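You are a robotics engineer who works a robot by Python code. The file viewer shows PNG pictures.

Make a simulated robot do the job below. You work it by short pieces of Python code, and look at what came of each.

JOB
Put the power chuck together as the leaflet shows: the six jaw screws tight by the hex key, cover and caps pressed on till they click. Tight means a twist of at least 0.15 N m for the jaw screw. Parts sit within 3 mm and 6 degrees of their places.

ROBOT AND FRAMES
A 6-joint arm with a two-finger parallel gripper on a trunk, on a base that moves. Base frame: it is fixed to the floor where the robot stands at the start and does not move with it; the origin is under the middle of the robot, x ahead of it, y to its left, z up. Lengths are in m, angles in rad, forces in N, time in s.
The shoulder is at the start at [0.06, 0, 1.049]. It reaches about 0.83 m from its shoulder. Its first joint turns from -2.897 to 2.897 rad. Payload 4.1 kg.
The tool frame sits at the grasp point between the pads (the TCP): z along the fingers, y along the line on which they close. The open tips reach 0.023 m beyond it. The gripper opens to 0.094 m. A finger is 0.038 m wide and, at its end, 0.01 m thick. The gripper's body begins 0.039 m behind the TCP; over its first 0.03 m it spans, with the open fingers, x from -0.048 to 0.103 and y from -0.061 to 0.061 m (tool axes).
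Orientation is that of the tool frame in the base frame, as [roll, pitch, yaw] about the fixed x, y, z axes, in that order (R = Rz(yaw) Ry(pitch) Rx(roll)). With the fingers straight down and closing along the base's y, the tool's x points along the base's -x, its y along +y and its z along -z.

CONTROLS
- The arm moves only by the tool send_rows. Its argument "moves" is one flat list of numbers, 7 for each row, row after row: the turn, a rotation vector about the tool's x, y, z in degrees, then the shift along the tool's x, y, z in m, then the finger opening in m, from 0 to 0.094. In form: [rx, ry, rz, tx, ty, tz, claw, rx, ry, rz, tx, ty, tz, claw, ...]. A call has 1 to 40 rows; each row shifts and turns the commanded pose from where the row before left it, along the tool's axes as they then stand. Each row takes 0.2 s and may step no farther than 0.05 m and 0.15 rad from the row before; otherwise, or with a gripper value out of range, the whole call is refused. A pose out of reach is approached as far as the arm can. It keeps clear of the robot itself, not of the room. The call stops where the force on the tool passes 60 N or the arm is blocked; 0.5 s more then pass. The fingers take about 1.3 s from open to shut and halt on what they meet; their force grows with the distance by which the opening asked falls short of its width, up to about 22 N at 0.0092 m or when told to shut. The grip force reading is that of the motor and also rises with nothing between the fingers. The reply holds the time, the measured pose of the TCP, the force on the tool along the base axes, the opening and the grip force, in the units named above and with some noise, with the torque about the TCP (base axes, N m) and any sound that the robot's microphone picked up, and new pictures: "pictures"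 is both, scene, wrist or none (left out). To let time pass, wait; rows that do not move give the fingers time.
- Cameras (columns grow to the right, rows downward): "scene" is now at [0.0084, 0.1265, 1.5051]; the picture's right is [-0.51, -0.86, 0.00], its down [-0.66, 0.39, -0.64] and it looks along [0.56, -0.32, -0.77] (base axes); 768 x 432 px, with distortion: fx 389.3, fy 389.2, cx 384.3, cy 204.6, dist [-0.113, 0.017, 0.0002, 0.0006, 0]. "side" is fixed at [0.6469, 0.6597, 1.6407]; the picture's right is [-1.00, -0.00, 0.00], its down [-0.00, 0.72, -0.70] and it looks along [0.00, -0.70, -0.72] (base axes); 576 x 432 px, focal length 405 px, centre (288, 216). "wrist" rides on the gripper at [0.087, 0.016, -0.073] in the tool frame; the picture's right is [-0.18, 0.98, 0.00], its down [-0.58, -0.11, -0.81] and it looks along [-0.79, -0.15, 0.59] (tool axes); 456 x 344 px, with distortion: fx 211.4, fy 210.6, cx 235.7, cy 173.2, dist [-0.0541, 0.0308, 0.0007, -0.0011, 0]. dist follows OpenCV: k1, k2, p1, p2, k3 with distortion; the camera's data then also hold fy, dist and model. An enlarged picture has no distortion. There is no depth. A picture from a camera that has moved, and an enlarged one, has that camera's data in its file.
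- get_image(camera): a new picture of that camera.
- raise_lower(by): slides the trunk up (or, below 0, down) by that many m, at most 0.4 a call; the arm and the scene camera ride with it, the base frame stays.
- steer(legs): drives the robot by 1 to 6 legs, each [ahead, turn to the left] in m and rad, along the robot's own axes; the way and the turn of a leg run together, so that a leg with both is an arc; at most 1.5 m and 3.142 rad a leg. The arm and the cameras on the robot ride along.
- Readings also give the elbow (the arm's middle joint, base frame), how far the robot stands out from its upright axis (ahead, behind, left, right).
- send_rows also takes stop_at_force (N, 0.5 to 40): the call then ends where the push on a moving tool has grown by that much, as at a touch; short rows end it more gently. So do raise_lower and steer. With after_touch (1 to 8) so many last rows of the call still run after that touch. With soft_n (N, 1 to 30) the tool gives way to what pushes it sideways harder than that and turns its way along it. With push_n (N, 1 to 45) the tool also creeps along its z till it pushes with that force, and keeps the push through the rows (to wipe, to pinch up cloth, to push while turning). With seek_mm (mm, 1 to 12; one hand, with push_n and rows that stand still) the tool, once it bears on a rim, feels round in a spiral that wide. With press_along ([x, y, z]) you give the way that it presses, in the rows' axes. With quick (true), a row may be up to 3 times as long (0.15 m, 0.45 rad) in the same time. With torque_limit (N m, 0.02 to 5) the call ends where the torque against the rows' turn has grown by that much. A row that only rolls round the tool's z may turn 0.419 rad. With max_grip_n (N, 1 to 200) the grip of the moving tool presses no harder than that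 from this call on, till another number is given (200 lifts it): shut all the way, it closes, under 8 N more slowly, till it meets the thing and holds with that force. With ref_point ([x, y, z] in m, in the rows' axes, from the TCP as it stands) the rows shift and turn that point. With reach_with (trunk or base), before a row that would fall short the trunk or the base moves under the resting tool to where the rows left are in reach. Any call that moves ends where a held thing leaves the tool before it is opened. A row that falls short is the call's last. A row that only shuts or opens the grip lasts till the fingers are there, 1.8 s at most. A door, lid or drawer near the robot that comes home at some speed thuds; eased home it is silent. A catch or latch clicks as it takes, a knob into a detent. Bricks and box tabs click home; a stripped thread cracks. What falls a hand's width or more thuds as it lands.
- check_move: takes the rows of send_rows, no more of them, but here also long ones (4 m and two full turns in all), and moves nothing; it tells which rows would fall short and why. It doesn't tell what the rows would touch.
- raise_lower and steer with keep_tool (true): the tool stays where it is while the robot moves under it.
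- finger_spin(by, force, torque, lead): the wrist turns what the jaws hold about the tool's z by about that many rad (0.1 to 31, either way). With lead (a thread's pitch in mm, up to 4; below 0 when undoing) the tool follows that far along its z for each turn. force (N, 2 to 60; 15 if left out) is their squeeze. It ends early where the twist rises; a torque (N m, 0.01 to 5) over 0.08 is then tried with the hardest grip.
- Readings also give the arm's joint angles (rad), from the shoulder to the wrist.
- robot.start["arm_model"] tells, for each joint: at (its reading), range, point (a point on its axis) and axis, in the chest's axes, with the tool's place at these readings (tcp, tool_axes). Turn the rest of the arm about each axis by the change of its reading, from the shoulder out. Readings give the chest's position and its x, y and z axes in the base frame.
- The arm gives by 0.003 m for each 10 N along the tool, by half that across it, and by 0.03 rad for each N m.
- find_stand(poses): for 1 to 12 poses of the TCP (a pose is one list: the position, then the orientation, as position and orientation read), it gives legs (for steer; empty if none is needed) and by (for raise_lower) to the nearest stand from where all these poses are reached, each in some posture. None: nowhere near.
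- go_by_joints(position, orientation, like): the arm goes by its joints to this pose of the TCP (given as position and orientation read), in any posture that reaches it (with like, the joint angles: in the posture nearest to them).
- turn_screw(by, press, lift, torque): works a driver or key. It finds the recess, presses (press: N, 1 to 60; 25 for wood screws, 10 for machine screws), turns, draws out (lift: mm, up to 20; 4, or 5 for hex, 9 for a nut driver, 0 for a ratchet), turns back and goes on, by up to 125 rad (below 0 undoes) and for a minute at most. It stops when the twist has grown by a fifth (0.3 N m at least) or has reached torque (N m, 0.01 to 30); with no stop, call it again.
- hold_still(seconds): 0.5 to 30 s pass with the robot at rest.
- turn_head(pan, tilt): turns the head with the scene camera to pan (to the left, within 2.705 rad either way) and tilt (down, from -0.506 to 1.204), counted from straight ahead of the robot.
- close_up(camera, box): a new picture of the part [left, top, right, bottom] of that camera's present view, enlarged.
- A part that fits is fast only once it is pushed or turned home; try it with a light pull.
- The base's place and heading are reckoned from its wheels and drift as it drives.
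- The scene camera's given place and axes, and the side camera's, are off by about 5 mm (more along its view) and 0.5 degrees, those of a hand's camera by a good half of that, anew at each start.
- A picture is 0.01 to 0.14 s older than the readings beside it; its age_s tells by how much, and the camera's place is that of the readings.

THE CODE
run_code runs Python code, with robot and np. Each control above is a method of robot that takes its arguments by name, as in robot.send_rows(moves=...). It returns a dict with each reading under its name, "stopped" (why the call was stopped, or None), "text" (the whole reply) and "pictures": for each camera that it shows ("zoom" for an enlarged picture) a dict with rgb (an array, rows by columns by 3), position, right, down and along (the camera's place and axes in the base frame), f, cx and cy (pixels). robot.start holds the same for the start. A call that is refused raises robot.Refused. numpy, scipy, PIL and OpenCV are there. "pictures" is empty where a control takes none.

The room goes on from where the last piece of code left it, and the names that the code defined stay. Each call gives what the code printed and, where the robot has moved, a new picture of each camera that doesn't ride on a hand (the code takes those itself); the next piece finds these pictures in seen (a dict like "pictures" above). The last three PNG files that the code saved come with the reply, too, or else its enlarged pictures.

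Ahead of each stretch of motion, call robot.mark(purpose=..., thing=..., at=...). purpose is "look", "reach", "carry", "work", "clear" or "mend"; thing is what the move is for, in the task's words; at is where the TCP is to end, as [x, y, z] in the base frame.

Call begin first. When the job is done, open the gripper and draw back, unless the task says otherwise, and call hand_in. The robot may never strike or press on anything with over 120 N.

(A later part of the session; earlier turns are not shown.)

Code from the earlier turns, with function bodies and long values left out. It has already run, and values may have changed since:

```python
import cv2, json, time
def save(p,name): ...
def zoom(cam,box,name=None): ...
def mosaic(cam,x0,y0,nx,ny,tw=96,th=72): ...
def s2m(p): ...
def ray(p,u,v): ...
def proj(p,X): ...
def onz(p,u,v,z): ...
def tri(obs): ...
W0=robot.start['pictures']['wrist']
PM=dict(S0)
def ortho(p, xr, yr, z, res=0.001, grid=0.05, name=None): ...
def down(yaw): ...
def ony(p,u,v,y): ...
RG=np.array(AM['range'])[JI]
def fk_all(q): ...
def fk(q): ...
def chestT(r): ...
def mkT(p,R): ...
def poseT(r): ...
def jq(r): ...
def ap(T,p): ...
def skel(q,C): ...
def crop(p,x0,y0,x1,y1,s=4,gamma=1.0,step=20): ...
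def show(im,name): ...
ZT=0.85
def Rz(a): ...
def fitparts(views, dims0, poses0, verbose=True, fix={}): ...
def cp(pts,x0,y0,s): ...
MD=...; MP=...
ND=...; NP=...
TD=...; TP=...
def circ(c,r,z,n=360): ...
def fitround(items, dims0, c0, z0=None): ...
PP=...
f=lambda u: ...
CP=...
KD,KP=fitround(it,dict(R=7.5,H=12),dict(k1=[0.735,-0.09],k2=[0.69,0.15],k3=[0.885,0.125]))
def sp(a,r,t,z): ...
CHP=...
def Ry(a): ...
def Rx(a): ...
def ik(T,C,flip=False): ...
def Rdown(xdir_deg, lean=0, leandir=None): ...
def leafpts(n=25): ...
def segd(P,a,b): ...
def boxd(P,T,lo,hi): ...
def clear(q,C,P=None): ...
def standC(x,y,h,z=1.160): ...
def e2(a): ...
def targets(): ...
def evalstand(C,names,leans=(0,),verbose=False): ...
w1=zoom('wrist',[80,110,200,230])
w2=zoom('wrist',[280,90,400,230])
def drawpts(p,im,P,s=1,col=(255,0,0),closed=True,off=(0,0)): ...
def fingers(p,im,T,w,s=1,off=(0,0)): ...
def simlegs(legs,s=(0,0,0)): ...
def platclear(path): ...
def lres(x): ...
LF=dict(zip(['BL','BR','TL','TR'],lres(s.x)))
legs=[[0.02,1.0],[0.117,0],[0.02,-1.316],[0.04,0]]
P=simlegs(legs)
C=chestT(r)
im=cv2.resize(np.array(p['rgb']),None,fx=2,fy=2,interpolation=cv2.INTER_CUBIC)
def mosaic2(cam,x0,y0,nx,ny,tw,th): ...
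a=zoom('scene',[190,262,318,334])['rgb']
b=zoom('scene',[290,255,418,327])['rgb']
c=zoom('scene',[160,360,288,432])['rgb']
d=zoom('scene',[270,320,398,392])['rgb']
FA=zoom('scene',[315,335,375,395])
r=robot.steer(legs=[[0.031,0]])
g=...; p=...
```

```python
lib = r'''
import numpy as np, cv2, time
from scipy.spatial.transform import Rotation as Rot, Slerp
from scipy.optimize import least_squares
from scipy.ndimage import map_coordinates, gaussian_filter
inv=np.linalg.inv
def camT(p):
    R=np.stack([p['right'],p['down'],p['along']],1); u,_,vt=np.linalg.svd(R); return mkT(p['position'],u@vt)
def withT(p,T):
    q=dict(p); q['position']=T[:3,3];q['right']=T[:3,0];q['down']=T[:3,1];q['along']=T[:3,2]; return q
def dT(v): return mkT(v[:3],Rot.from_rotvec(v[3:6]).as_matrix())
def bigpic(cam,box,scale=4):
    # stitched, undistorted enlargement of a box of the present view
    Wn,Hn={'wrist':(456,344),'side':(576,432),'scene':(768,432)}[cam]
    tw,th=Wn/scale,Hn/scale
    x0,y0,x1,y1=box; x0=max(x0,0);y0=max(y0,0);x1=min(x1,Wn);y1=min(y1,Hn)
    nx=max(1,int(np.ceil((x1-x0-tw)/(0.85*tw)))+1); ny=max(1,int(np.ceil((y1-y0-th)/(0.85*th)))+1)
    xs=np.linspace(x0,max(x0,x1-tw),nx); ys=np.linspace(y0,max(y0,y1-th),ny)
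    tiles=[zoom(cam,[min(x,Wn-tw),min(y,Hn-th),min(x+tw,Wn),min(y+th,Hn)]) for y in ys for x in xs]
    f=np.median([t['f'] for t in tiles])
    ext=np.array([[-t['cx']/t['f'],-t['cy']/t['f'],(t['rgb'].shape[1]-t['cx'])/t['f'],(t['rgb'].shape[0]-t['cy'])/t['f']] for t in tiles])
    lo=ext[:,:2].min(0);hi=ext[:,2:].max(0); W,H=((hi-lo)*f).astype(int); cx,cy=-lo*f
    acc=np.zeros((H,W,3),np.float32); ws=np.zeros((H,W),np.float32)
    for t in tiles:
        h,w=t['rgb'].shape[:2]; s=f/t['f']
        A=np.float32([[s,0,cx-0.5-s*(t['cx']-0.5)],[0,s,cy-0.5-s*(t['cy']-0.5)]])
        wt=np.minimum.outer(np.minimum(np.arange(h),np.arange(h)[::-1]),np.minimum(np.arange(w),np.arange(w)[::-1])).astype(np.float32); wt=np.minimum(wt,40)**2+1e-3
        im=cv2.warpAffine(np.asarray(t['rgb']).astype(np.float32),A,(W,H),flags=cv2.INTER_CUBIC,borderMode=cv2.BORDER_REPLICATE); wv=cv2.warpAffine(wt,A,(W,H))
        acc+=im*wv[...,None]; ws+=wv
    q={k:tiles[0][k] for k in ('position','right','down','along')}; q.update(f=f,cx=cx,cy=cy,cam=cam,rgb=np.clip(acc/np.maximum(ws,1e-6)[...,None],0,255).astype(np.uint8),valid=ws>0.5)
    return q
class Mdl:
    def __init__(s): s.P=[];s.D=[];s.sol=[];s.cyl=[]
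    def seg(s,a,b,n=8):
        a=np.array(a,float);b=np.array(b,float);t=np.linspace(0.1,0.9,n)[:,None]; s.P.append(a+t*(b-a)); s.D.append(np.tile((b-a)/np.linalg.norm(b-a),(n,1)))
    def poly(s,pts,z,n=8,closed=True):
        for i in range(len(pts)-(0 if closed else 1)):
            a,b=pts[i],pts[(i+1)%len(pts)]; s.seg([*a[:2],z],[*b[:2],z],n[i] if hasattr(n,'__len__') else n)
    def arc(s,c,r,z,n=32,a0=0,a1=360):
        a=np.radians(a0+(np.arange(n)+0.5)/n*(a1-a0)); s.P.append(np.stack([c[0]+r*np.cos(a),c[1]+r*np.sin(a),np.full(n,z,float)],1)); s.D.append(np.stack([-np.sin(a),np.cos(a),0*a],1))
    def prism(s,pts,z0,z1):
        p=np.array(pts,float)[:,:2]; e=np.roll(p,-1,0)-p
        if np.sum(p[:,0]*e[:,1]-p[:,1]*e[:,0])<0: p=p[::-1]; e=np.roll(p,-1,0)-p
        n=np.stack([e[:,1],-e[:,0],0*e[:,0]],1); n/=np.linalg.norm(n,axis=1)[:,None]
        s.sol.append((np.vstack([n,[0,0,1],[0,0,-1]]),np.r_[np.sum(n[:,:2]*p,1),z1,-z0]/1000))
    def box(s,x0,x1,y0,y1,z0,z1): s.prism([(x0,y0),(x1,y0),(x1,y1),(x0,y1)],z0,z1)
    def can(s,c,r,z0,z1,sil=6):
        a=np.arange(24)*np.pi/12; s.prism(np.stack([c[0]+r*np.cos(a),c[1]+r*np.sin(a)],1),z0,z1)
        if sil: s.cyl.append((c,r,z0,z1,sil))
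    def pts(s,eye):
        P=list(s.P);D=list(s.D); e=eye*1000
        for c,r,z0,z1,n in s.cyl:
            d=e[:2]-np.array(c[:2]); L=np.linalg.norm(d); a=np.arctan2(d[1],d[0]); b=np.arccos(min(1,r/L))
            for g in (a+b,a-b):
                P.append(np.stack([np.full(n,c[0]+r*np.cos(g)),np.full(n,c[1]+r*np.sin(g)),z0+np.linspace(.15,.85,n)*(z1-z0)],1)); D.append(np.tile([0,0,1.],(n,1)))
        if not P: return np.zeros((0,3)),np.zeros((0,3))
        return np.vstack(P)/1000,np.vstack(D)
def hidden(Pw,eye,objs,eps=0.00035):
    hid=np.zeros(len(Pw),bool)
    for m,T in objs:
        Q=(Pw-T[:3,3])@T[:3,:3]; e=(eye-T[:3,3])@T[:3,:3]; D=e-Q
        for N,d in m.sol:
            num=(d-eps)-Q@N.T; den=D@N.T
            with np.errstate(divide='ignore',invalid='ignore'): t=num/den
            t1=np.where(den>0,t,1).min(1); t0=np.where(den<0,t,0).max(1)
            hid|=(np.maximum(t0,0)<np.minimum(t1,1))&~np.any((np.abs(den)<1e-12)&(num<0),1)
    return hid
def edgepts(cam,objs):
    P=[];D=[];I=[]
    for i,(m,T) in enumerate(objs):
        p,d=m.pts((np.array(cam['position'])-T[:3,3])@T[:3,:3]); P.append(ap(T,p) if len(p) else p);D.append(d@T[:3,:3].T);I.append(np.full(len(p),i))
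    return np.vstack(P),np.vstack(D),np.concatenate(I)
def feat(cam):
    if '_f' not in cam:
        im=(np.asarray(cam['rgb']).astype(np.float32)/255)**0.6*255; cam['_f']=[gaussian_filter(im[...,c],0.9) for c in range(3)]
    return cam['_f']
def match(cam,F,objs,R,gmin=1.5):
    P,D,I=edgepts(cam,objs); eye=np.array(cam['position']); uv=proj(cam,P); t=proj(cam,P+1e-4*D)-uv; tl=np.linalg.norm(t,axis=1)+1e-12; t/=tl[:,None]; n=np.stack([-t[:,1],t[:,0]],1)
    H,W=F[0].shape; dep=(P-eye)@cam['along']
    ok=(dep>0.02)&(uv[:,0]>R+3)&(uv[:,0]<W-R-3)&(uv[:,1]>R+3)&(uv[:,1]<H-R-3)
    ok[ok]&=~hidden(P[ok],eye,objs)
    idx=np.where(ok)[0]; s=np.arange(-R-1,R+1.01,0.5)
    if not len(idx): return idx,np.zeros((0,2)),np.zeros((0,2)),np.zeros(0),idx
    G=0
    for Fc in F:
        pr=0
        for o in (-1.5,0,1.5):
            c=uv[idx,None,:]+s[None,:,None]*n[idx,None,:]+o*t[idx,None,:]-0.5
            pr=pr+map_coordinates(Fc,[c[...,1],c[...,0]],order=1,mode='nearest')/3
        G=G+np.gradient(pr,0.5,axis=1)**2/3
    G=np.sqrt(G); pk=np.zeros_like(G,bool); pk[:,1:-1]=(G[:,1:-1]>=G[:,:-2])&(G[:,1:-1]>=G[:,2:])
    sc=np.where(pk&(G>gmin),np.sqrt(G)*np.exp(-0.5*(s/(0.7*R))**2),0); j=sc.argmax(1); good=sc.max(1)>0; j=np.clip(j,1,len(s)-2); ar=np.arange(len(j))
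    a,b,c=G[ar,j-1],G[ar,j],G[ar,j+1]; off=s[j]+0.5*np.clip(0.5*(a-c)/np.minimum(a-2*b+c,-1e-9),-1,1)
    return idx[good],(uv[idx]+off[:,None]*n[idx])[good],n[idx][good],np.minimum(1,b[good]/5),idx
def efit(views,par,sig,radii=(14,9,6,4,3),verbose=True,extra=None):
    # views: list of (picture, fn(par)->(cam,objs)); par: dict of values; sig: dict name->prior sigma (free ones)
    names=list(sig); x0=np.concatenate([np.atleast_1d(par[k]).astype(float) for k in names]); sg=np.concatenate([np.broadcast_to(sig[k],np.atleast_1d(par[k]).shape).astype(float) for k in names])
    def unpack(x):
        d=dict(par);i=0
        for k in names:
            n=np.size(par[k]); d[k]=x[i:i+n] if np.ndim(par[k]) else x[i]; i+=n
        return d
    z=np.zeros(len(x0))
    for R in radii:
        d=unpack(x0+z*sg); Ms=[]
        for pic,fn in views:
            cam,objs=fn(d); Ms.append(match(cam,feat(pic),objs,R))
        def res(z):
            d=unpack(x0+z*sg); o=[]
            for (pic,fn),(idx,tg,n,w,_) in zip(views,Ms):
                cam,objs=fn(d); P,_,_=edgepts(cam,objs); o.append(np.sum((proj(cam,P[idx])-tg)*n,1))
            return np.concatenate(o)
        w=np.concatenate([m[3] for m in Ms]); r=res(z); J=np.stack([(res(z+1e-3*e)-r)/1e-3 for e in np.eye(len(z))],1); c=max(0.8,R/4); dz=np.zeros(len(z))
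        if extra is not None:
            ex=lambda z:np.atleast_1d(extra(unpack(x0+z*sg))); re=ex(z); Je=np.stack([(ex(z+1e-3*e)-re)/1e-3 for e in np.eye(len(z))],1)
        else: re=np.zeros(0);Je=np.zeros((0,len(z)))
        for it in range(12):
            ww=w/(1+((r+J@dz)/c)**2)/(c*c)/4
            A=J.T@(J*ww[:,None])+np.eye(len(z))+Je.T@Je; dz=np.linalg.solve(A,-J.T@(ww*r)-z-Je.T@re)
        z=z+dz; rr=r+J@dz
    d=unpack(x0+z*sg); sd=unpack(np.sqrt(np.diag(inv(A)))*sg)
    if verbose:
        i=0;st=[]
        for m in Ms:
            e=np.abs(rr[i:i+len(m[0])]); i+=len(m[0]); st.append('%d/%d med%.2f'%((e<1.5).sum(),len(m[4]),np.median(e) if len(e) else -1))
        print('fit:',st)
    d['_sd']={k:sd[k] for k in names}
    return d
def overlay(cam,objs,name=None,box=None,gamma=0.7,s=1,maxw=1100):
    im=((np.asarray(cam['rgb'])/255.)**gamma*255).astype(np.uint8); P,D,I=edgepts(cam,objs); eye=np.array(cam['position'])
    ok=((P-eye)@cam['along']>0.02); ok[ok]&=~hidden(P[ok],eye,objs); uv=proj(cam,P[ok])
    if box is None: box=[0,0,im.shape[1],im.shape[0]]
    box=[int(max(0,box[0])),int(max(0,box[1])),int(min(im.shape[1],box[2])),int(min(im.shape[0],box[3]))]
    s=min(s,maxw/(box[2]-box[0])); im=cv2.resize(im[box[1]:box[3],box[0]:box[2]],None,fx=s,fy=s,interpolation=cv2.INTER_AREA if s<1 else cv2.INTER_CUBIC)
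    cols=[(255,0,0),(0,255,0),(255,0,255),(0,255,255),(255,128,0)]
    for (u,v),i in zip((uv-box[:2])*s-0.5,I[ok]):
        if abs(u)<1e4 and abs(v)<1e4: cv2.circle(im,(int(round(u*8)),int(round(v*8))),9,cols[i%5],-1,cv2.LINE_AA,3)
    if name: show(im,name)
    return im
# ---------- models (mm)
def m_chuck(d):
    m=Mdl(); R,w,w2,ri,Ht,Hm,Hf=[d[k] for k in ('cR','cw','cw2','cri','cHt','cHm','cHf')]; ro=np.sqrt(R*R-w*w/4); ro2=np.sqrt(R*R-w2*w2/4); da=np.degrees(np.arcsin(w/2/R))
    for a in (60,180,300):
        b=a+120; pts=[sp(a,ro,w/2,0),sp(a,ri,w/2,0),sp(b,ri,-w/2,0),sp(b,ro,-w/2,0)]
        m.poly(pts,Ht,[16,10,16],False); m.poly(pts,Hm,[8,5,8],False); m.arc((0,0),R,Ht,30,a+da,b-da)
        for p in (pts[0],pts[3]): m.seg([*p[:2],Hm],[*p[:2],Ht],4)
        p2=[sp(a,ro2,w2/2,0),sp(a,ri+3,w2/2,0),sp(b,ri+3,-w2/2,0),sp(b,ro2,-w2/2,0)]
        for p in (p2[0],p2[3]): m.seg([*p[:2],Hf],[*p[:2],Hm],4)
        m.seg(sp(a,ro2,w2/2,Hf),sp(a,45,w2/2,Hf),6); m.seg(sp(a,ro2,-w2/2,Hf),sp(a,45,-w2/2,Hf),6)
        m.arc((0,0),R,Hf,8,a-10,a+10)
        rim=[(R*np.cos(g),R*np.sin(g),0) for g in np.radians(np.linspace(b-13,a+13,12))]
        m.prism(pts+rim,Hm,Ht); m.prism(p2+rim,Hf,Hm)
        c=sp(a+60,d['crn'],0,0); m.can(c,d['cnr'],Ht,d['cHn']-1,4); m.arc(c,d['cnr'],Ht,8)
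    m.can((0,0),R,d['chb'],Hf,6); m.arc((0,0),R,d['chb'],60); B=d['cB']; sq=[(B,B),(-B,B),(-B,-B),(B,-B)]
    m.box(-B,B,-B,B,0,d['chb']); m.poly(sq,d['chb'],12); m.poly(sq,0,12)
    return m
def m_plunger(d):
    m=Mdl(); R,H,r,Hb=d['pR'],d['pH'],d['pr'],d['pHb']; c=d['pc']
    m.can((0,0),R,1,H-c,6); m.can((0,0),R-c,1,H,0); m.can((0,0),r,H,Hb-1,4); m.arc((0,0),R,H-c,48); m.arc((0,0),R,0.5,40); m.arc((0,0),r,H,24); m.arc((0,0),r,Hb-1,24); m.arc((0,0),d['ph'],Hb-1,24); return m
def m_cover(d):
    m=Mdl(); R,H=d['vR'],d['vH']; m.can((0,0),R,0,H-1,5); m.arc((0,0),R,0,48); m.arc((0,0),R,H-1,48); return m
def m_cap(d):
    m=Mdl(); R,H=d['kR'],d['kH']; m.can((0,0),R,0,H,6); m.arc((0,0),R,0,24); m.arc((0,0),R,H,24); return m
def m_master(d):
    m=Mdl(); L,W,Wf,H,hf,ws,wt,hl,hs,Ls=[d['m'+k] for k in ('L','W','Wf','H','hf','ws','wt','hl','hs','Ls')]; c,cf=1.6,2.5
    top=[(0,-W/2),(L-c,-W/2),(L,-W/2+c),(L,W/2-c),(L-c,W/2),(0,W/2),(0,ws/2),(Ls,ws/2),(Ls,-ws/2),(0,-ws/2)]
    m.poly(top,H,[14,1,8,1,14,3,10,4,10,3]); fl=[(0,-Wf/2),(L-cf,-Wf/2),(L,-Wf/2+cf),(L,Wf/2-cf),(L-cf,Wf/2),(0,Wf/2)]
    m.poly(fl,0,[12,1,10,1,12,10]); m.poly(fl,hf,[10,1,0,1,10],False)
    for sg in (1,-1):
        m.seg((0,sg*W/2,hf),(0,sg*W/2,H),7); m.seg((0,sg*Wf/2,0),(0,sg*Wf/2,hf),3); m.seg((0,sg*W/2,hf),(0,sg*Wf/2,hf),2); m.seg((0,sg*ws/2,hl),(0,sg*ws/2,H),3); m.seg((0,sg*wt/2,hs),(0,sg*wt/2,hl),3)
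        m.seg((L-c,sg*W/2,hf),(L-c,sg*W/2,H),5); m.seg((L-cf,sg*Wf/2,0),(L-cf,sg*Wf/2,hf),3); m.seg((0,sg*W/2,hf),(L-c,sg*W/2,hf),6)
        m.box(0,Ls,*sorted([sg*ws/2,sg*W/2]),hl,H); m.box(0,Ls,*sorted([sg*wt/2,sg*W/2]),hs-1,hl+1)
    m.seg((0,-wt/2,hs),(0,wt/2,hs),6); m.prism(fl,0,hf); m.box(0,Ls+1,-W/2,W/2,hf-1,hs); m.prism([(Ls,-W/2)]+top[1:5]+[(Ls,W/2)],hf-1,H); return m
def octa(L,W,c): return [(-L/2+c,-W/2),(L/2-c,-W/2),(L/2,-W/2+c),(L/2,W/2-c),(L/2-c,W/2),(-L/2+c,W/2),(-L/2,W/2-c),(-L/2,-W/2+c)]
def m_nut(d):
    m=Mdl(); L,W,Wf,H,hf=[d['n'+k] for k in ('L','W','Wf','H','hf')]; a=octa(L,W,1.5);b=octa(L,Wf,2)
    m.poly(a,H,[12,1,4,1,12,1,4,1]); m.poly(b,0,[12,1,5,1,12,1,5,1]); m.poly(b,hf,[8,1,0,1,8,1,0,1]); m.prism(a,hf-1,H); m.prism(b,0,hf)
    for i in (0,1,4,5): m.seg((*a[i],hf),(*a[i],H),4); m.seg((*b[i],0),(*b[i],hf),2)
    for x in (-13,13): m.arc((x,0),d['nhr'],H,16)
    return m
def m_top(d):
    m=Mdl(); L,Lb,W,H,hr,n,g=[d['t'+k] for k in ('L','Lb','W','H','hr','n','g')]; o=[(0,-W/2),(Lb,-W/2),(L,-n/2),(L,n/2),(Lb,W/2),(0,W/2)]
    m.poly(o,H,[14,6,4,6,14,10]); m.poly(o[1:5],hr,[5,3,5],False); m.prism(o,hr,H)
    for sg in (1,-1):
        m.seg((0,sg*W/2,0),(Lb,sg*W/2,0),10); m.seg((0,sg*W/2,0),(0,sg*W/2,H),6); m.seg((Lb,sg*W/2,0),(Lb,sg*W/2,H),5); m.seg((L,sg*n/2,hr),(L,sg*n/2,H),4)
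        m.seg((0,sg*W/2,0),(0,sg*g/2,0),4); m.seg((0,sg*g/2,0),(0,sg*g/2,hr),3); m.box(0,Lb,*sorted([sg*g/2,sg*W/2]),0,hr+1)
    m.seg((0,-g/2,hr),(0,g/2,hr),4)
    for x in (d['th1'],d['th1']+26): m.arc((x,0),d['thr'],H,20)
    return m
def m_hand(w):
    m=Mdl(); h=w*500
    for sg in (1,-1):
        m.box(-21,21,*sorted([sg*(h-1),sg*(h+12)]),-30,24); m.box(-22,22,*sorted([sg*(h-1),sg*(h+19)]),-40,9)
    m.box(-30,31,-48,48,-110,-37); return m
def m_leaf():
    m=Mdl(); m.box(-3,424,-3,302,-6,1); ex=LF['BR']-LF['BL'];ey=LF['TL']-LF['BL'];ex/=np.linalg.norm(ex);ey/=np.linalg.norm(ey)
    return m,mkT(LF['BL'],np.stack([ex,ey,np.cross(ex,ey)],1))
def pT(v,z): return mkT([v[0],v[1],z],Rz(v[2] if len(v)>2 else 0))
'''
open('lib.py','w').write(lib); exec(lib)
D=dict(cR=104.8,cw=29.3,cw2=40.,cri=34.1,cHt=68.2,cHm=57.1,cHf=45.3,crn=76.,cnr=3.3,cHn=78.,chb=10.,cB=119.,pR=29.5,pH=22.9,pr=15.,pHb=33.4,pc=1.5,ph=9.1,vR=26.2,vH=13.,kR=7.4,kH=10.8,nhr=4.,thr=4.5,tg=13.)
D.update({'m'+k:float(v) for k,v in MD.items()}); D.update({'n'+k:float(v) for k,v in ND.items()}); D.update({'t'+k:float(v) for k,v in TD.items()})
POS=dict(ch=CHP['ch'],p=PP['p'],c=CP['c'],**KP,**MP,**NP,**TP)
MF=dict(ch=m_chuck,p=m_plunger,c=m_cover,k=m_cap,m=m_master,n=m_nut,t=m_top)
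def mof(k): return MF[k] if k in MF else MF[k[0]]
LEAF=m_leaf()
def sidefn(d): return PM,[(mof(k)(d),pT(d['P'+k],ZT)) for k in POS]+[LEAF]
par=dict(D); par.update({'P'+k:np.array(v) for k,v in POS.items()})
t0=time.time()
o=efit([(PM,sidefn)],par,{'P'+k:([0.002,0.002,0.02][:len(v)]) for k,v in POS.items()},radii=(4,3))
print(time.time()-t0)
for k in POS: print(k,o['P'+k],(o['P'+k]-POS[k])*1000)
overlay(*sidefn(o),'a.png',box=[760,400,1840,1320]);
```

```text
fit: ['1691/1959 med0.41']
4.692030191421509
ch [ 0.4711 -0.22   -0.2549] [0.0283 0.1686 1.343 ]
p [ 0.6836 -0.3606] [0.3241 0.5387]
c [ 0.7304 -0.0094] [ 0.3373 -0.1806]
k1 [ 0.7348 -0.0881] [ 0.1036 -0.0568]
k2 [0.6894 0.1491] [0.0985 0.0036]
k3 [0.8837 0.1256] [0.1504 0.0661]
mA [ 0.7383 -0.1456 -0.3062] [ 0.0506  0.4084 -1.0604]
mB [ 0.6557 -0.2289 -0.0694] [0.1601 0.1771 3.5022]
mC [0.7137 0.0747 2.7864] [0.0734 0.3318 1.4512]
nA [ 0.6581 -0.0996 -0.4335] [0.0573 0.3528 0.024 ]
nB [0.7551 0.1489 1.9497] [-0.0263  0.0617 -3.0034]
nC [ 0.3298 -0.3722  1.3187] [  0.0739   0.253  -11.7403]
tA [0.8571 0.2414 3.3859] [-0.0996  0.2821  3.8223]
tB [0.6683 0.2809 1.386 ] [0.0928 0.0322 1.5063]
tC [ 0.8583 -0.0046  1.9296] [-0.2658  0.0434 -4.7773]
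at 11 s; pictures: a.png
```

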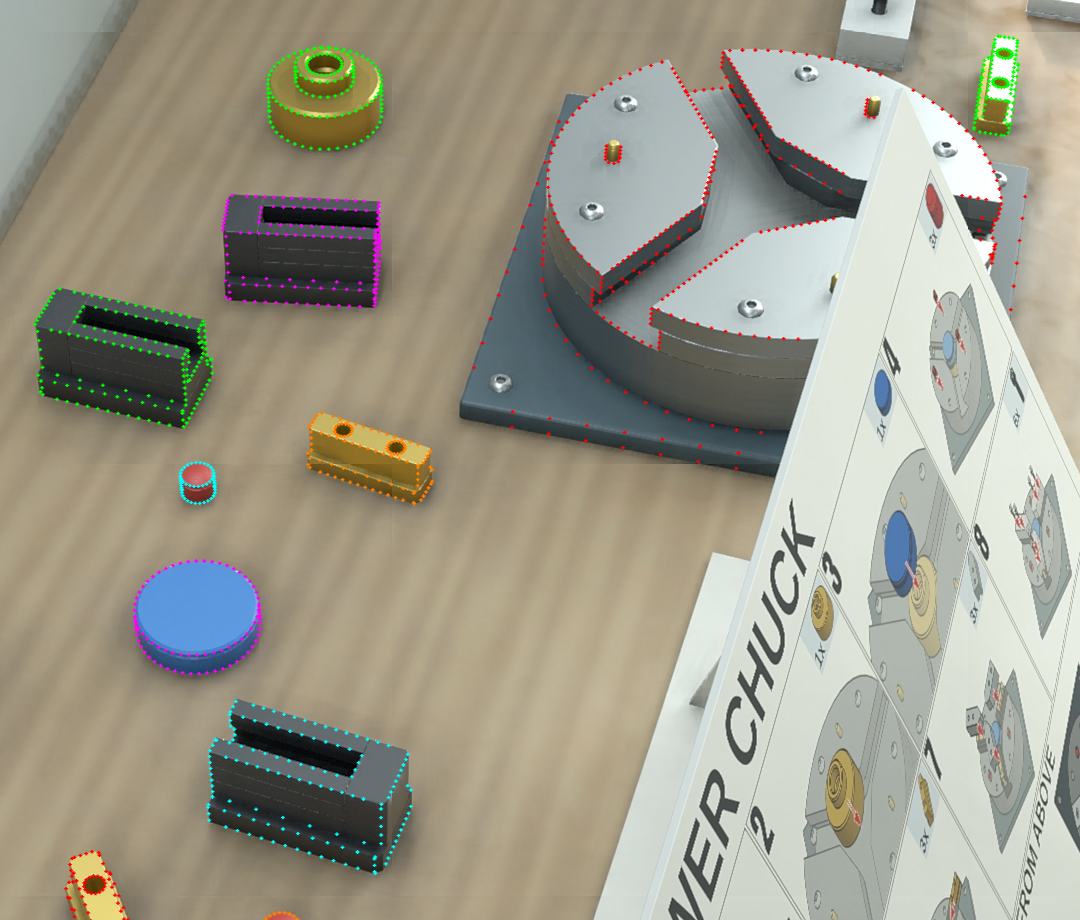

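```python
lib2 = r'''
LOG=[]
def est_X0():
    Xs=[inv(a)@b for a,b in LOG]; return mkT(np.mean([x[:3,3] for x in Xs],0),Rot.from_matrix([x[:3,:3] for x in Xs]).mean().as_matrix())
def W2T(w): return mkT(w[:3],Rdown(w[3],w[4])@Rx(np.radians(w[5])))
def T2W(T,near=None):
    a,b,c=Rot.from_matrix(T[:3,:3]@np.eye(3)).as_euler('ZYX',degrees=True)
    yaw,lean,roll=a,b,(c%360)-180
    if near is not None: yaw+=360*np.round((near-yaw)/360)
    return np.array([*T[:3,3],yaw,lean,roll])
def tcp_now():
    p=robot.get_image(camera='wrist')['pictures']['wrist']; return camT(p)@inv(X0)
def plan(w0,wps,v=0.045,wv=8.0,blend=0.05,ramp=2.0,slow=None):
    # waypoints [x,y,z,yaw,lean,roll,grip]; corners rounded; eased in and out
    W=np.array([w0]+[list(w) for w in wps],float); sc=np.array([1,1,1,v/wv,v/wv,v/wv,0.5])
    pts=[W[0]]
    for i in range(1,len(W)-1):
        a,b=W[i]-W[i-1],W[i+1]-W[i]; la,lb=np.linalg.norm(a*sc)+1e-9,np.linalg.norm(b*sc)+1e-9; bl=blend[i-1] if hasattr(blend,'__len__') else blend
        p0=W[i]-a*min(0.5,bl/la); p2=W[i]+b*min(0.5,bl/lb)
        pts+=[(1-t)**2*p0+2*t*(1-t)*W[i]+t*t*p2 for t in np.linspace(0,1,15)]
    pts.append(W[-1]); P=[pts[0]]
    for a,b in zip(pts[:-1],pts[1:]):
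        n=max(1,int(np.linalg.norm((b-a)*sc)/0.001)); P+=[a+(b-a)*(k+1)/n for k in range(n)]
    P=np.array(P); d=np.diff(P,axis=0); dl=np.linalg.norm(d[:,:3],axis=1); rem=np.cumsum(dl[::-1])[::-1]
    vv=np.full(len(dl),v)
    if slow: vv=np.minimum(v,np.sqrt(slow[1]**2+2*0.012*np.maximum(0,rem-slow[0])))
    ds=np.maximum(np.maximum(dl/vv,np.linalg.norm(d[:,3:6],axis=1)/wv),np.abs(d[:,6])/0.02)+1e-9; s=np.r_[0,np.cumsum(ds)]; S=s[-1]
    rp=min(ramp,S); N=max(1,int(np.ceil(S+rp-1e-6))); t=np.linspace(0,1,400*N); u=np.minimum(1,np.minimum(t,1-t)*N/max(rp,1e-6)); cu=np.cumsum(u); cu=cu/cu[-1]*S
    sk=np.interp(np.arange(1,N+1)/N,t,cu); return np.stack([np.interp(sk,s,P[:,j]) for j in range(7)],1)
def rows_of(T,Ts,gs,ref=None):
    out=[]
    for Tn,g in zip(Ts,gs):
        E=inv(T)@Tn; out+=[*np.degrees(Rot.from_matrix(E[:3,:3]).as_rotvec()),*E[:3,3],float(np.clip(g,0,0.094))]; T=Tn
    return [float(x) for x in out]
def audit(Ts,quiet=False):
    cl=1;qs=[]
    for T in Ts:
        q=ik(T,CH_)
        if q is None: print('OUT OF REACH',T[:3,3]); return -1
        qs.append(q); cl=min(cl,clear(q,CH_))
    qs=np.array(qs); mg=np.minimum(qs-RG[:,0],RG[:,1]-qs).min(0); st=np.abs(np.diff(qs,axis=0)).max() if len(qs)>1 else 0
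    if not quiet: print('rows',len(Ts),'leaf clr %.3f'%cl,'joint margin',mg.round(2),'max dq %.2f'%st)
    return cl if mg.min()>0 and st<1 else -1
def after(r,verbose=True):
    global LAST,MEAS,X0,CH_
    LAST=r
    p=r['pictures'].get('wrist') or robot.get_image(camera='wrist')['pictures']['wrist']
    LOG.append((poseT(r),camT(p))); MEAS=camT(p)@inv(X0); CH_=chestT(r)
    if verbose:
        e=inv(W2T(CUR))@MEAS
        print('t %.1f'%r['t'],'tcp',T2W(MEAS,CUR[3]).round(4),'err mm',((MEAS[:3,3]-CUR[:3])*1000).round(1),'deg',np.degrees(Rot.from_matrix(e[:3,:3]).as_rotvec()).round(2),'F',r['contact_force'],'M',r['torque'],'w',r['gripper_width'],r['gripper_force'],'cz',r['chest position'][2],'STOP:' if r['stopped'] else '',r['stopped'] or '')
        ex=[l for l in r['text'].split('\n') if l.split(':')[0] not in ('t','position','orientation','contact_force','torque','gripper_width','gripper_force','joint angles','elbow','trunk travel left (down, up)','robot x, y, heading','stands out','chest position','chest axes','head pan, tilt')]
        if ex: print('   >>',' | '.join(ex))
def resync():
    global CUR
    CUR=np.r_[T2W(MEAS,CUR[3]),CUR[6]]
def send(P,dry=False,minclr=0.004,**kw):
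    global CUR
    Ts=[W2T(w) for w in P]; c=audit(Ts,quiet=not dry and len(P)<8)
    if dry: return
    assert c>minclr,'clearance'
    for i in range(0,len(P),40):
        mv=rows_of(W2T(CUR),Ts[i:i+40],P[i:i+40,6]); r=robot.send_rows(moves=mv,**kw); CUR=np.array(P[i:i+40][-1])
        last=i+40>=len(P) or r['stopped']
        if last: after(r)
        if r['stopped']: resync(); break
    return r
def go(wps,dry=False,v=0.045,wv=8.0,blend=0.05,slow=None,tail=None,ramp=2.0,**kw):
    P=plan(CUR,wps,v,wv,blend,ramp,slow)
    if tail is not None: P=np.vstack([P,[np.r_[P[-1,:6],g] for g in tail]])
    return send(P,dry,**kw)
def wp(xy,z,yaw,g,lean=0,roll=0): return [xy[0],xy[1],z,yaw,lean,roll,g]
'''
open('lib2.py','w').write(lib2); exec(lib2)
LOG.append((poseT(robot.start),camT(W0))); pw=robot.get_image(camera='wrist')['pictures']['wrist']; LOG.append((poseT(r),camT(pw)))
X0=est_X0(); print(X0); X0[:3,3]=(X0[:3,3]+[0.087,0.016,-0.073])/2
MEAS=camT(pw)@inv(X0); CH_=chestT(r); CUR=np.r_[T2W(MEAS),0.094]; print(CUR, np.abs(W2T(CUR)-MEAS).max(), T2W(W2T([0,0,0,30,20,10])))
VIEWS={}
VIEWS['v0']=(bigpic('wrist',[0,60,320,175],4),MEAS.copy(),0.094)
POS={k:o['P'+k] for k in POS}
wps=[wp([0.62,0.0],1.20,150,0.07),wp(POS['p']+[-0.012,0.012],1.03,137,0.05),wp(POS['p']+[-0.004,0.004],0.965,137,0.05)]
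go(wps,dry=True,blend=0.1)
robot.mark(purpose='reach',thing='plunger',at=[*POS['p'],0.898])
r=go(wps,blend=0.1)
VIEWS['v1']=(bigpic('wrist',[60,0,400,215],3),MEAS.copy(),0.05)
save(VIEWS['v1'][0],'a.png')
```

```text
[[-0.1845 -0.5808 -0.7929  0.0868]
 [ 0.9828 -0.1086 -0.1491  0.0171]
 [ 0.0005 -0.8068  0.5909 -0.0716]
 [ 0.      0.      0.      1.    ]]
[  0.5478   0.2475   1.2329 161.5503  -0.0452   0.0283   0.094 ] 6.661338147750939e-16 [ 0.  0.  0. 30. 20. 10.]
rows 18 leaf clr 0.079 joint margin [2.08 0.85 0.66 2.86 0.73 2.21] max dq 0.20
rows 18 leaf clr 0.079 joint margin [2.08 0.85 0.66 2.86 0.73 2.21] max dq 0.20
t 15.0 tcp [  0.681   -0.3569   0.9648 137.039    0.1099  -0.2518] err mm [ 1.4 -0.2 -0.2] deg [-0.25 -0.11 -0.04] F [0.5, -0.3, 0.0] M [-0.03, -0.01, -0.02] w 0.0501 0.1 cz 1.1586  
   >> joints allow a turn about the tool's z of: [2.967, -2.967]
at 15 s; pictures: scene, side, a.png
```

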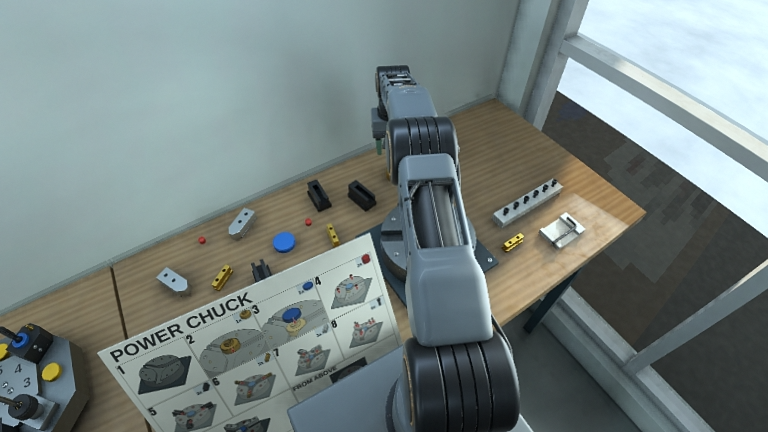

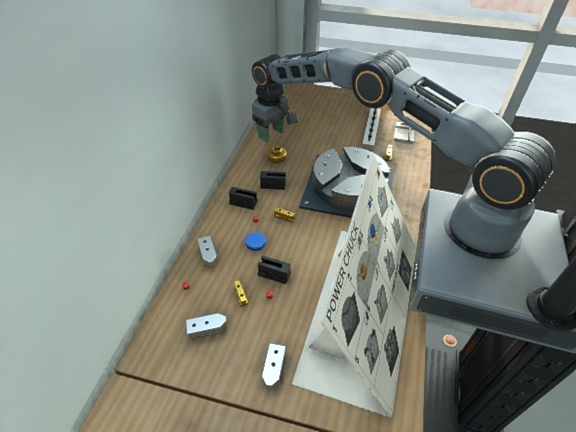

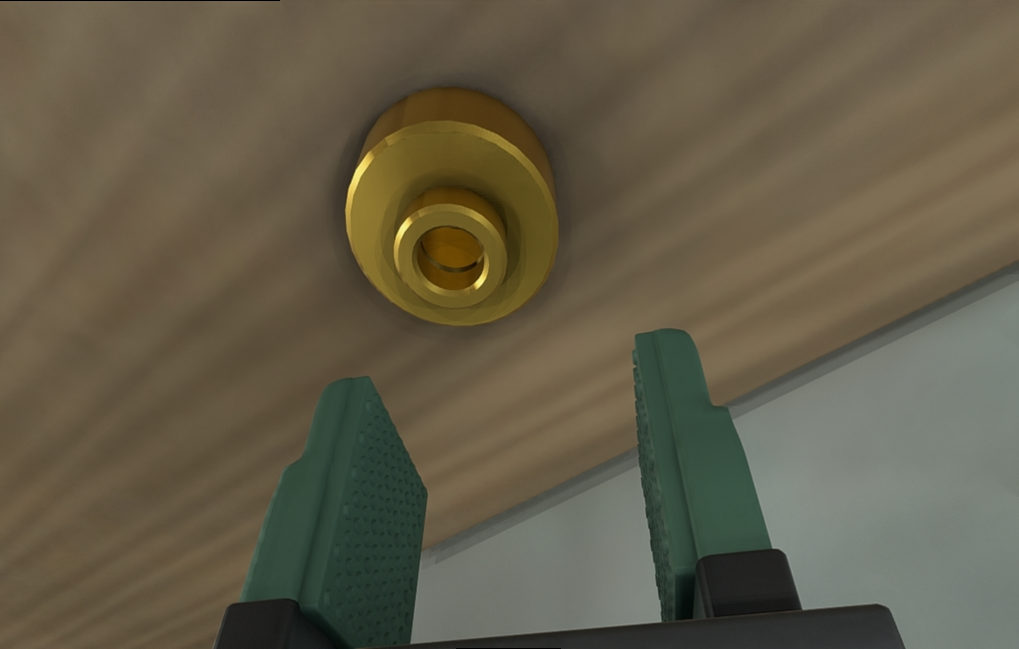

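```python
SC1=bigpic('scene',[150,165,600,305],4)
def m_fing(d,w):
    m=m_hand(w); m.sol=m.sol[-1:]; h=w*500+d['fy']
    for sg in (1,-1):
        m.seg((-d['fx']+2,sg*h,d['fz']),(d['fx']-2,sg*h,d['fz']),12); m.seg((-d['fx'],sg*h,-15),(-d['fx'],sg*h,d['fz']-2),12)
        m.seg((d['fx'],sg*h,-20),(d['fx'],sg*h,d['fz']-2),12); m.seg((d['fx'],sg*(h+0.5),d['fz']),(d['fx'],sg*(h+3),d['fz']),4)
        m.box(-d['fx'],d['fx'],*sorted([sg*h,sg*(h+12)]),-30,d['fz']); m.box(-19,22,*sorted([sg*(h+3),sg*(h+19)]),-40,9)
    return m
def wcam(pic,d): return withT(pic,camT(pic)@dT(d['dw']))
def world(d,names): 
    a=0
    return [(mof(k)(d),pT(d['P'+k],d['zt'])) for k in names]
def leafw(d): return (LEAF[0],sideG(d)@LEAF[1])
def sideG(d): return camT(PM)@dT(d['ds'])@inv(camT(PM))
def f_side(d): return withT(PM,camT(PM)@dT(d['ds'])),world(d,POS)+[leafw(d)]
def f_sc1(d): return withT(SC1,camT(SC1)@dT(d['dc'])),world(d,[k for k in POS if k not in('p','ch')])+[leafw(d)]
def f_w(name,names,fing=True):
    pic,T,w=VIEWS[name]
    return lambda d:(wcam(pic,d),world(d,names)+[leafw(d),(m_hand(w),T)])
def f_fing(name):
    pic,T,w=VIEWS[name]
    return lambda d:(wcam(pic,d),[(m_fing(d,w),T)])
par=dict(D); par.update({'P'+k:np.array(v) for k,v in POS.items()}); par.update(zt=0.85,ds=np.zeros(6),dc=np.zeros(6),dw=np.zeros(6),fx=19.,fz=23.,fy=0.)
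a=overlay(*f_sc1(par),maxw=1400); b=overlay(*f_w('v0',list(POS))(par),maxw=1400); c=overlay(*f_w('v1',['p'])(par))
show(a,'a.png');show(b,'b.png');show(c,'c.png')
```

```text
at 15 s; pictures: a.png, b.png, c.png
```

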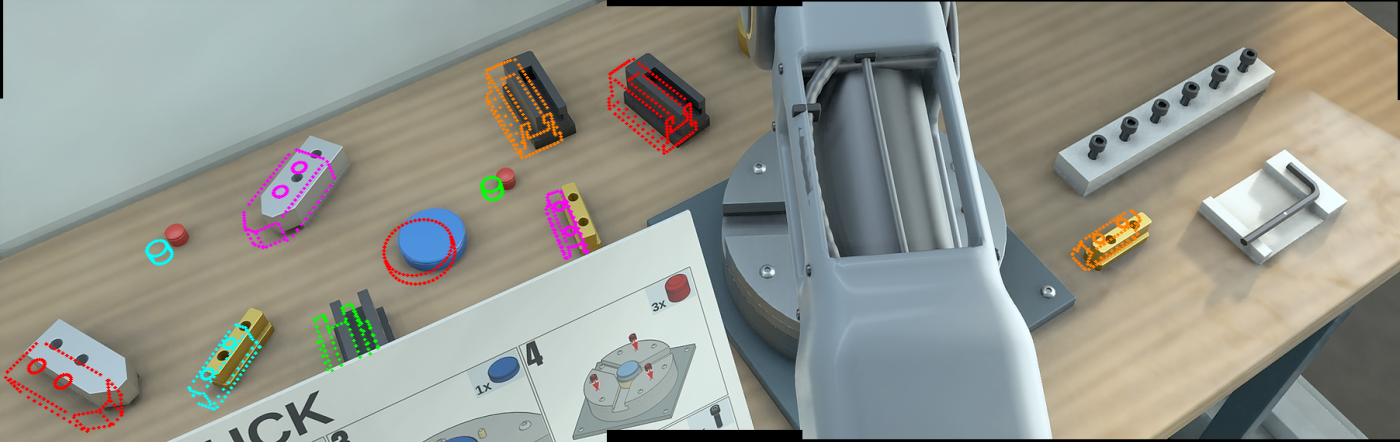

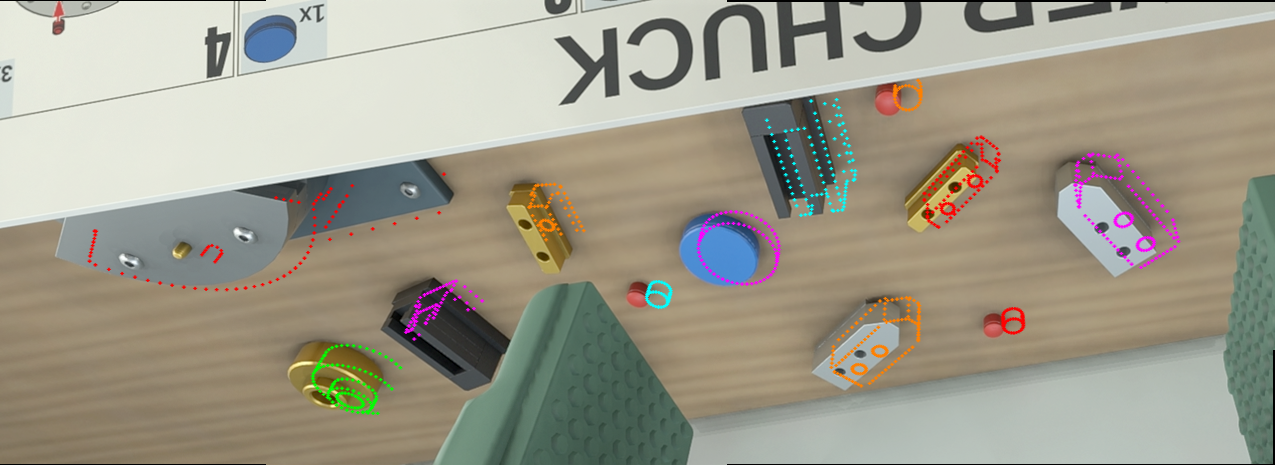

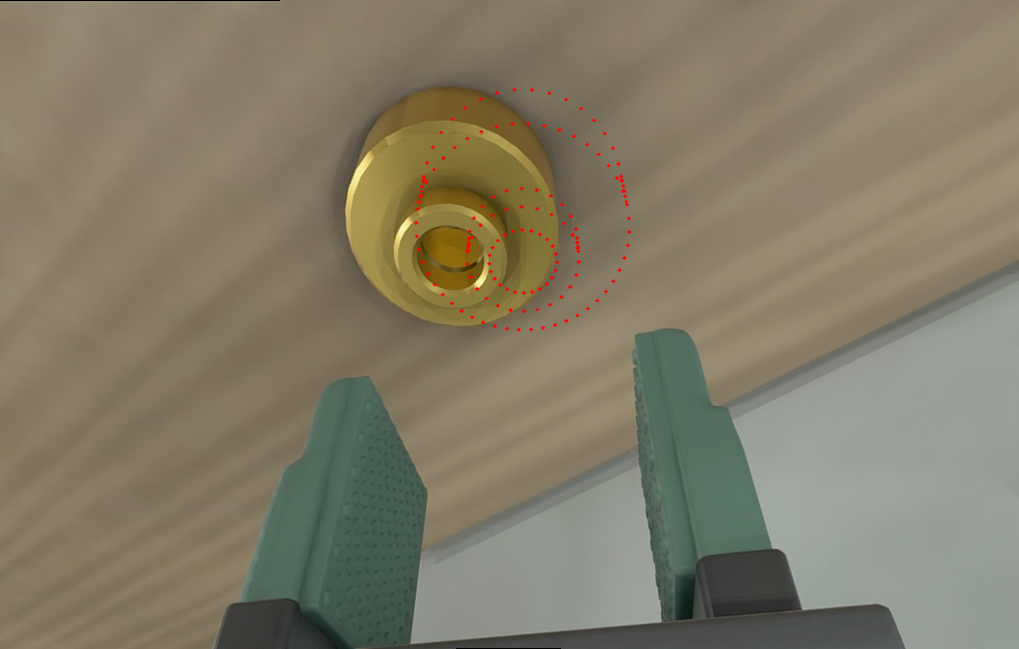

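```python
def pp(d,k,x,z): 
    v=d['P'+k]; return ap(pT(v,d['zt']),[x/1000,0,z/1000])
feats=dict(k3=('k3',0,11.8),k1=('k1',0,11.8),c=('c',0,13),tA1=('tA',14.8,27.2),tA2=('tA',40.8,27.2),tC1=('tC',14.8,27.2),tC2=('tC',40.8,27.2),nBm=('nB',-13,22),nBp=('nB',13,22),nAp=('nA',13,22),nAm=('nA',-13,22),nCp=('nC',13,22),nCm=('nC',-13,22),p=('p',0,33.4),nip=('ch',76,78))
FX={k:pp(par,*v) for k,v in feats.items()}
ss=SC1['rgb'].shape[1]/1400
osc={k:np.array(v)*ss for k,v in dict(k3=(177,232),k1=(506,175),c=(433,236),tA1=(56,344),tA2=(82,359),tC1=(316,153),tC2=(297,177),nBm=(242,331),nBp=(223,356),nAp=(573,197),nAm=(583,221),nCp=(1110,238),nCm=(1134,224)).items()}
ov0=dict(k3=(993,328),k1=(636,297),c=(717,254),tA1=(1123,251),tA2=(1101,227),tC1=(839,371),tC2=(860,354),nBm=(928,214),nBp=(955,187),nAp=(543,256),nAm=(525,224),p=(322,394),nip=(179,253))
ov1=dict(p=(451,259))
def res(x):
    # similarity about the side camera
    d=dict(ds=x[:6],dc=x[6:12],dw=x[12:18]); G=sideG(d); sc=1+x[18]; c0=np.array(PM['position'])
    X={k:ap(G,c0+sc*(v-c0)) for k,v in FX.items()}; o=[]
    for cam,ob in ((withT(SC1,camT(SC1)@dT(d['dc'])),osc),(wcam(VIEWS['v0'][0],d),ov0),(wcam(VIEWS['v1'][0],d),ov1)):
        for k in ob: o+=list((proj(cam,X[k])[0]-ob[k])/1.5)
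    o+=list(x[:18]/np.r_[[.008]*3,[.012]*3,[.005]*3,[.009]*3,[.003]*3,[.005]*3])
    o+=list(G[2,:2]/0.0005)
    return np.array(o)
s=least_squares(res,np.zeros(19),x_scale=0.003); print(s.x,np.abs(s.fun).max())
d=dict(par); d.update(ds=s.x[:6],dc=s.x[6:12],dw=s.x[12:18]); G=sideG(d); sc=1+s.x[18]; c0=np.array(PM['position']); dy=np.arctan2(G[1,0],G[0,0])
for k in POS:
    v=POS[k]; X=ap(G,c0+sc*(np.array([v[0],v[1],0.85])-c0)); d['P'+k]=np.r_[X[:2],v[2:]+dy]; d['zt']=X[2]
print(d['zt'],sc,np.degrees(dy))
par=d
views=[(PM,f_side),(SC1,f_sc1),(VIEWS['v0'][0],f_w('v0',list(POS))),(VIEWS['v1'][0],f_w('v1',['p'])),(VIEWS['v0'][0],f_fing('v0')),(VIEWS['v1'][0],f_fing('v1'))]
sig={'P'+k:([0.003,0.003,0.02][:len(v)]) for k,v in POS.items()}; sig.update(zt=0.005,ds=[.006]*3+[.01]*3,dc=[.005]*3+[.009]*3,dw=[.003]*3+[.005]*3,fx=0.7,fz=0.5,fy=0.5)
t0=time.time(); o=efit(views,par,sig,radii=(9,6,4,3)); print(time.time()-t0)
for k in ('zt','ds','dc','dw','fx','fz','fy','Pp','Pch'): print(k,o[k],o['_sd'][k])
show(overlay(*f_fing('v1')(o)),'a.png');show(overlay(*f_w('v1',['p'])(o),box=[300,50,620,350],s=2),'b.png'); show(overlay(*f_w('v0',list(POS))(o),maxw=1400),'c.png')
```

```text
[-0.0089 -0.0058  0.0077  0.      0.0168  0.0173  0.0028  0.0035 -0.0044 -0.0041 -0.0006  0.0018  0.0021 -0.0011 -0.0012 -0.0011 -0.0012  0.0017
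 -0.0031] 3.712312629480001
0.8508846496914623 0.9969432578330424 -1.3846738269595416
fit: ['1696/1960 med0.45', '1123/1199 med0.34', '1028/1114 med0.40', '115/147 med0.64', '35/50 med0.37', '50/76 med0.41']
16.465119123458862
zt 0.8479652976652713 0.0006327673433274862
ds [-0.0106 -0.004   0.0072 -0.0003  0.019   0.0124] [0.0009 0.0009 0.0007 0.0007 0.0007 0.0007]
dc [-0.0027  0.0042 -0.0075 -0.0046  0.0057 -0.0039] [0.0011 0.0013 0.0006 0.0013 0.0011 0.0008]
dw [ 0.0022 -0.0024 -0.0014  0.0032 -0.0007  0.0026] [0.0001 0.0004 0.0005 0.0008 0.0003 0.0007]
fx 19.529489815458547 0.15730196200883115
fz 22.960070318201673 0.4871629731491557
fy 0.04174545093098714 0.11876624314102115
Pp [ 0.6677 -0.3679] [0.0002 0.0003]
Pch [ 0.4584 -0.2239 -0.2764] [0.0003 0.0004 0.0013]
at 15 s; pictures: a.png, b.png, c.png
```

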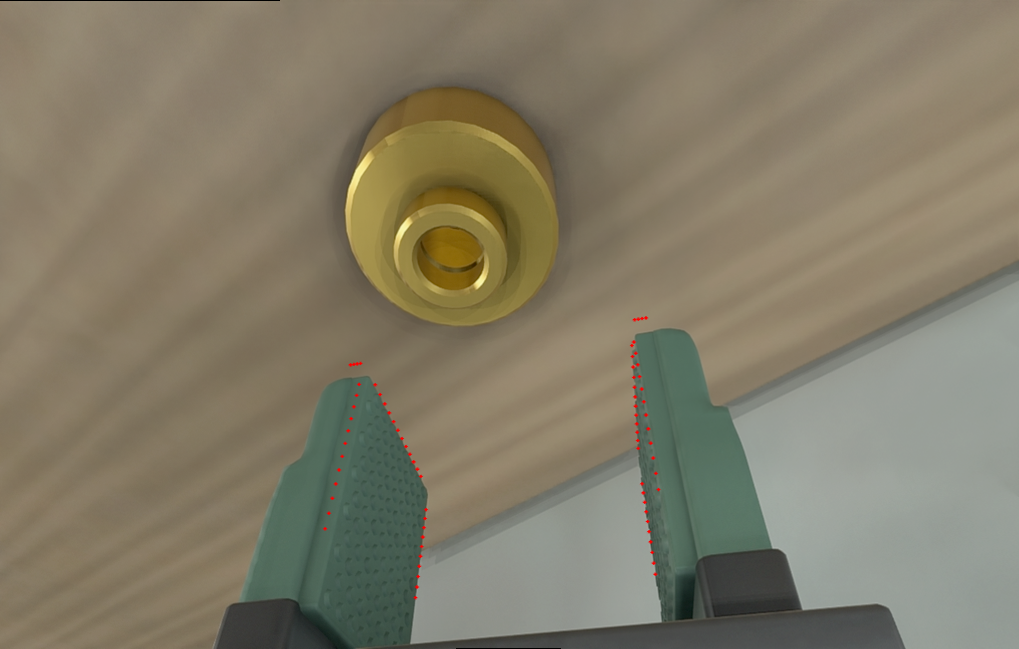

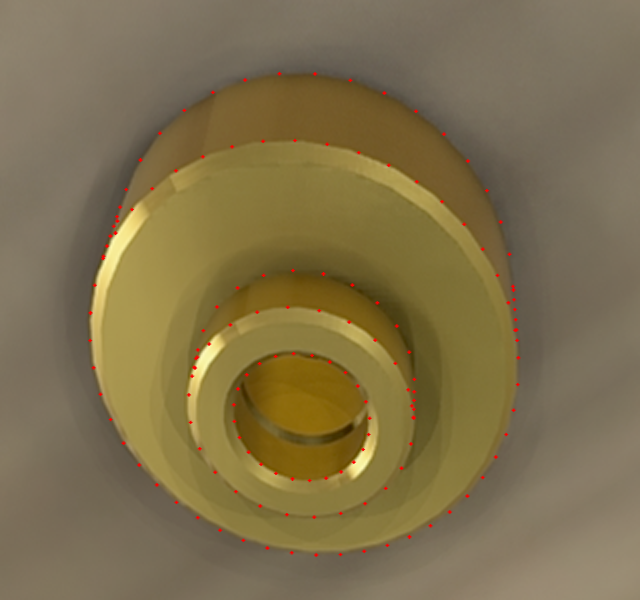

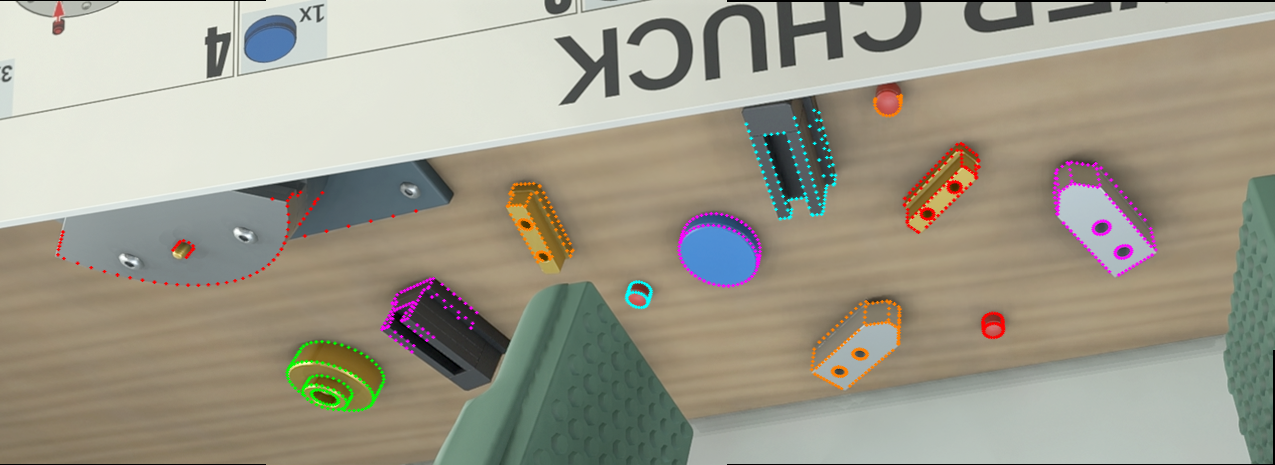

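```python
for a,b in LOG: print((inv(a)@b)[:3,3])
FL1=zoom('wrist',[150,115,226,172]); FR1=zoom('wrist',[250,100,326,157]); FL1b=zoom('wrist',[150,158,226,215])
a=np.hstack([crop(FL1,0,0,456,344,1,0.6,50),crop(FR1,0,0,456,344,1,0.6,50)])
show(cv2.resize(a,None,fx=1.5,fy=1.5,interpolation=cv2.INTER_CUBIC),'a.png')
```

```text
[ 0.0874  0.018  -0.0712]
[ 0.0862  0.0161 -0.0719]
[ 0.0869  0.0149 -0.0716]
at 15 s; pictures: a.png
```

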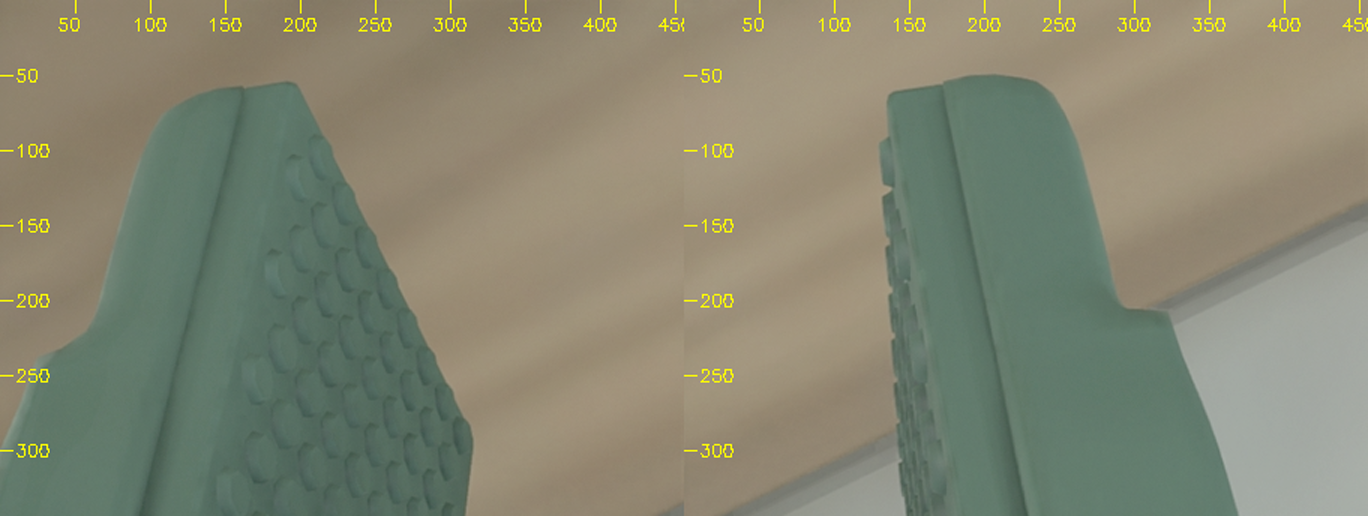

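```python
def intool(p,X): return withT(p,X)
obsF=[(FL1,0.0501,-1,1,197,54.5),(FL1,0.0501,-1,-1,314,288),(FR1,0.0501,1,1,135,62),(w1,0.0941,-1,1,252.5,57),(w1,0.0941,-1,-1,326,161),(w2,0.0941,1,1,164,35)]
X0=est_X0(); X0[:3,3]=[0.087,0.016,-0.0722]
def res(x):
    X=X0@dT(x[:6]); o=[]
    for p,w,sy,sx,u,v in obsF: o+=list((proj(withT(p,X),[sx*x[6],sy*(w/2+x[7]),0.023])[0]-[u,v])/1.0)
    return np.r_[o,x[:3]/0.003,(x[3:6]-[0.001,-0.001,0.002])/0.003]
s=least_squares(res,np.r_[np.zeros(6),0.019,0],x_scale=0.001); print(s.x,s.fun.round(1)); print(np.sqrt(np.diag(inv(s.jac.T@s.jac)))); print((X0@dT(s.x[:6]))[:3,3])
```

```text
[ 0.0023 -0.0032 -0.0036  0.0014 -0.0018  0.0028  0.018   0.0006] [ 0.1 -0.2  0.3 -0.6  0.2  0.  -0.3 -0.2 -0.6  1.4 -0.4  0.5  0.8 -1.1 -1.2  0.1 -0.3  0.3]
[0.0004 0.0004 0.0008 0.0028 0.0026 0.0018 0.0002 0.0002]
[ 0.0913  0.0192 -0.0718]
at 15 s; pictures: none, as the robot has not moved
```

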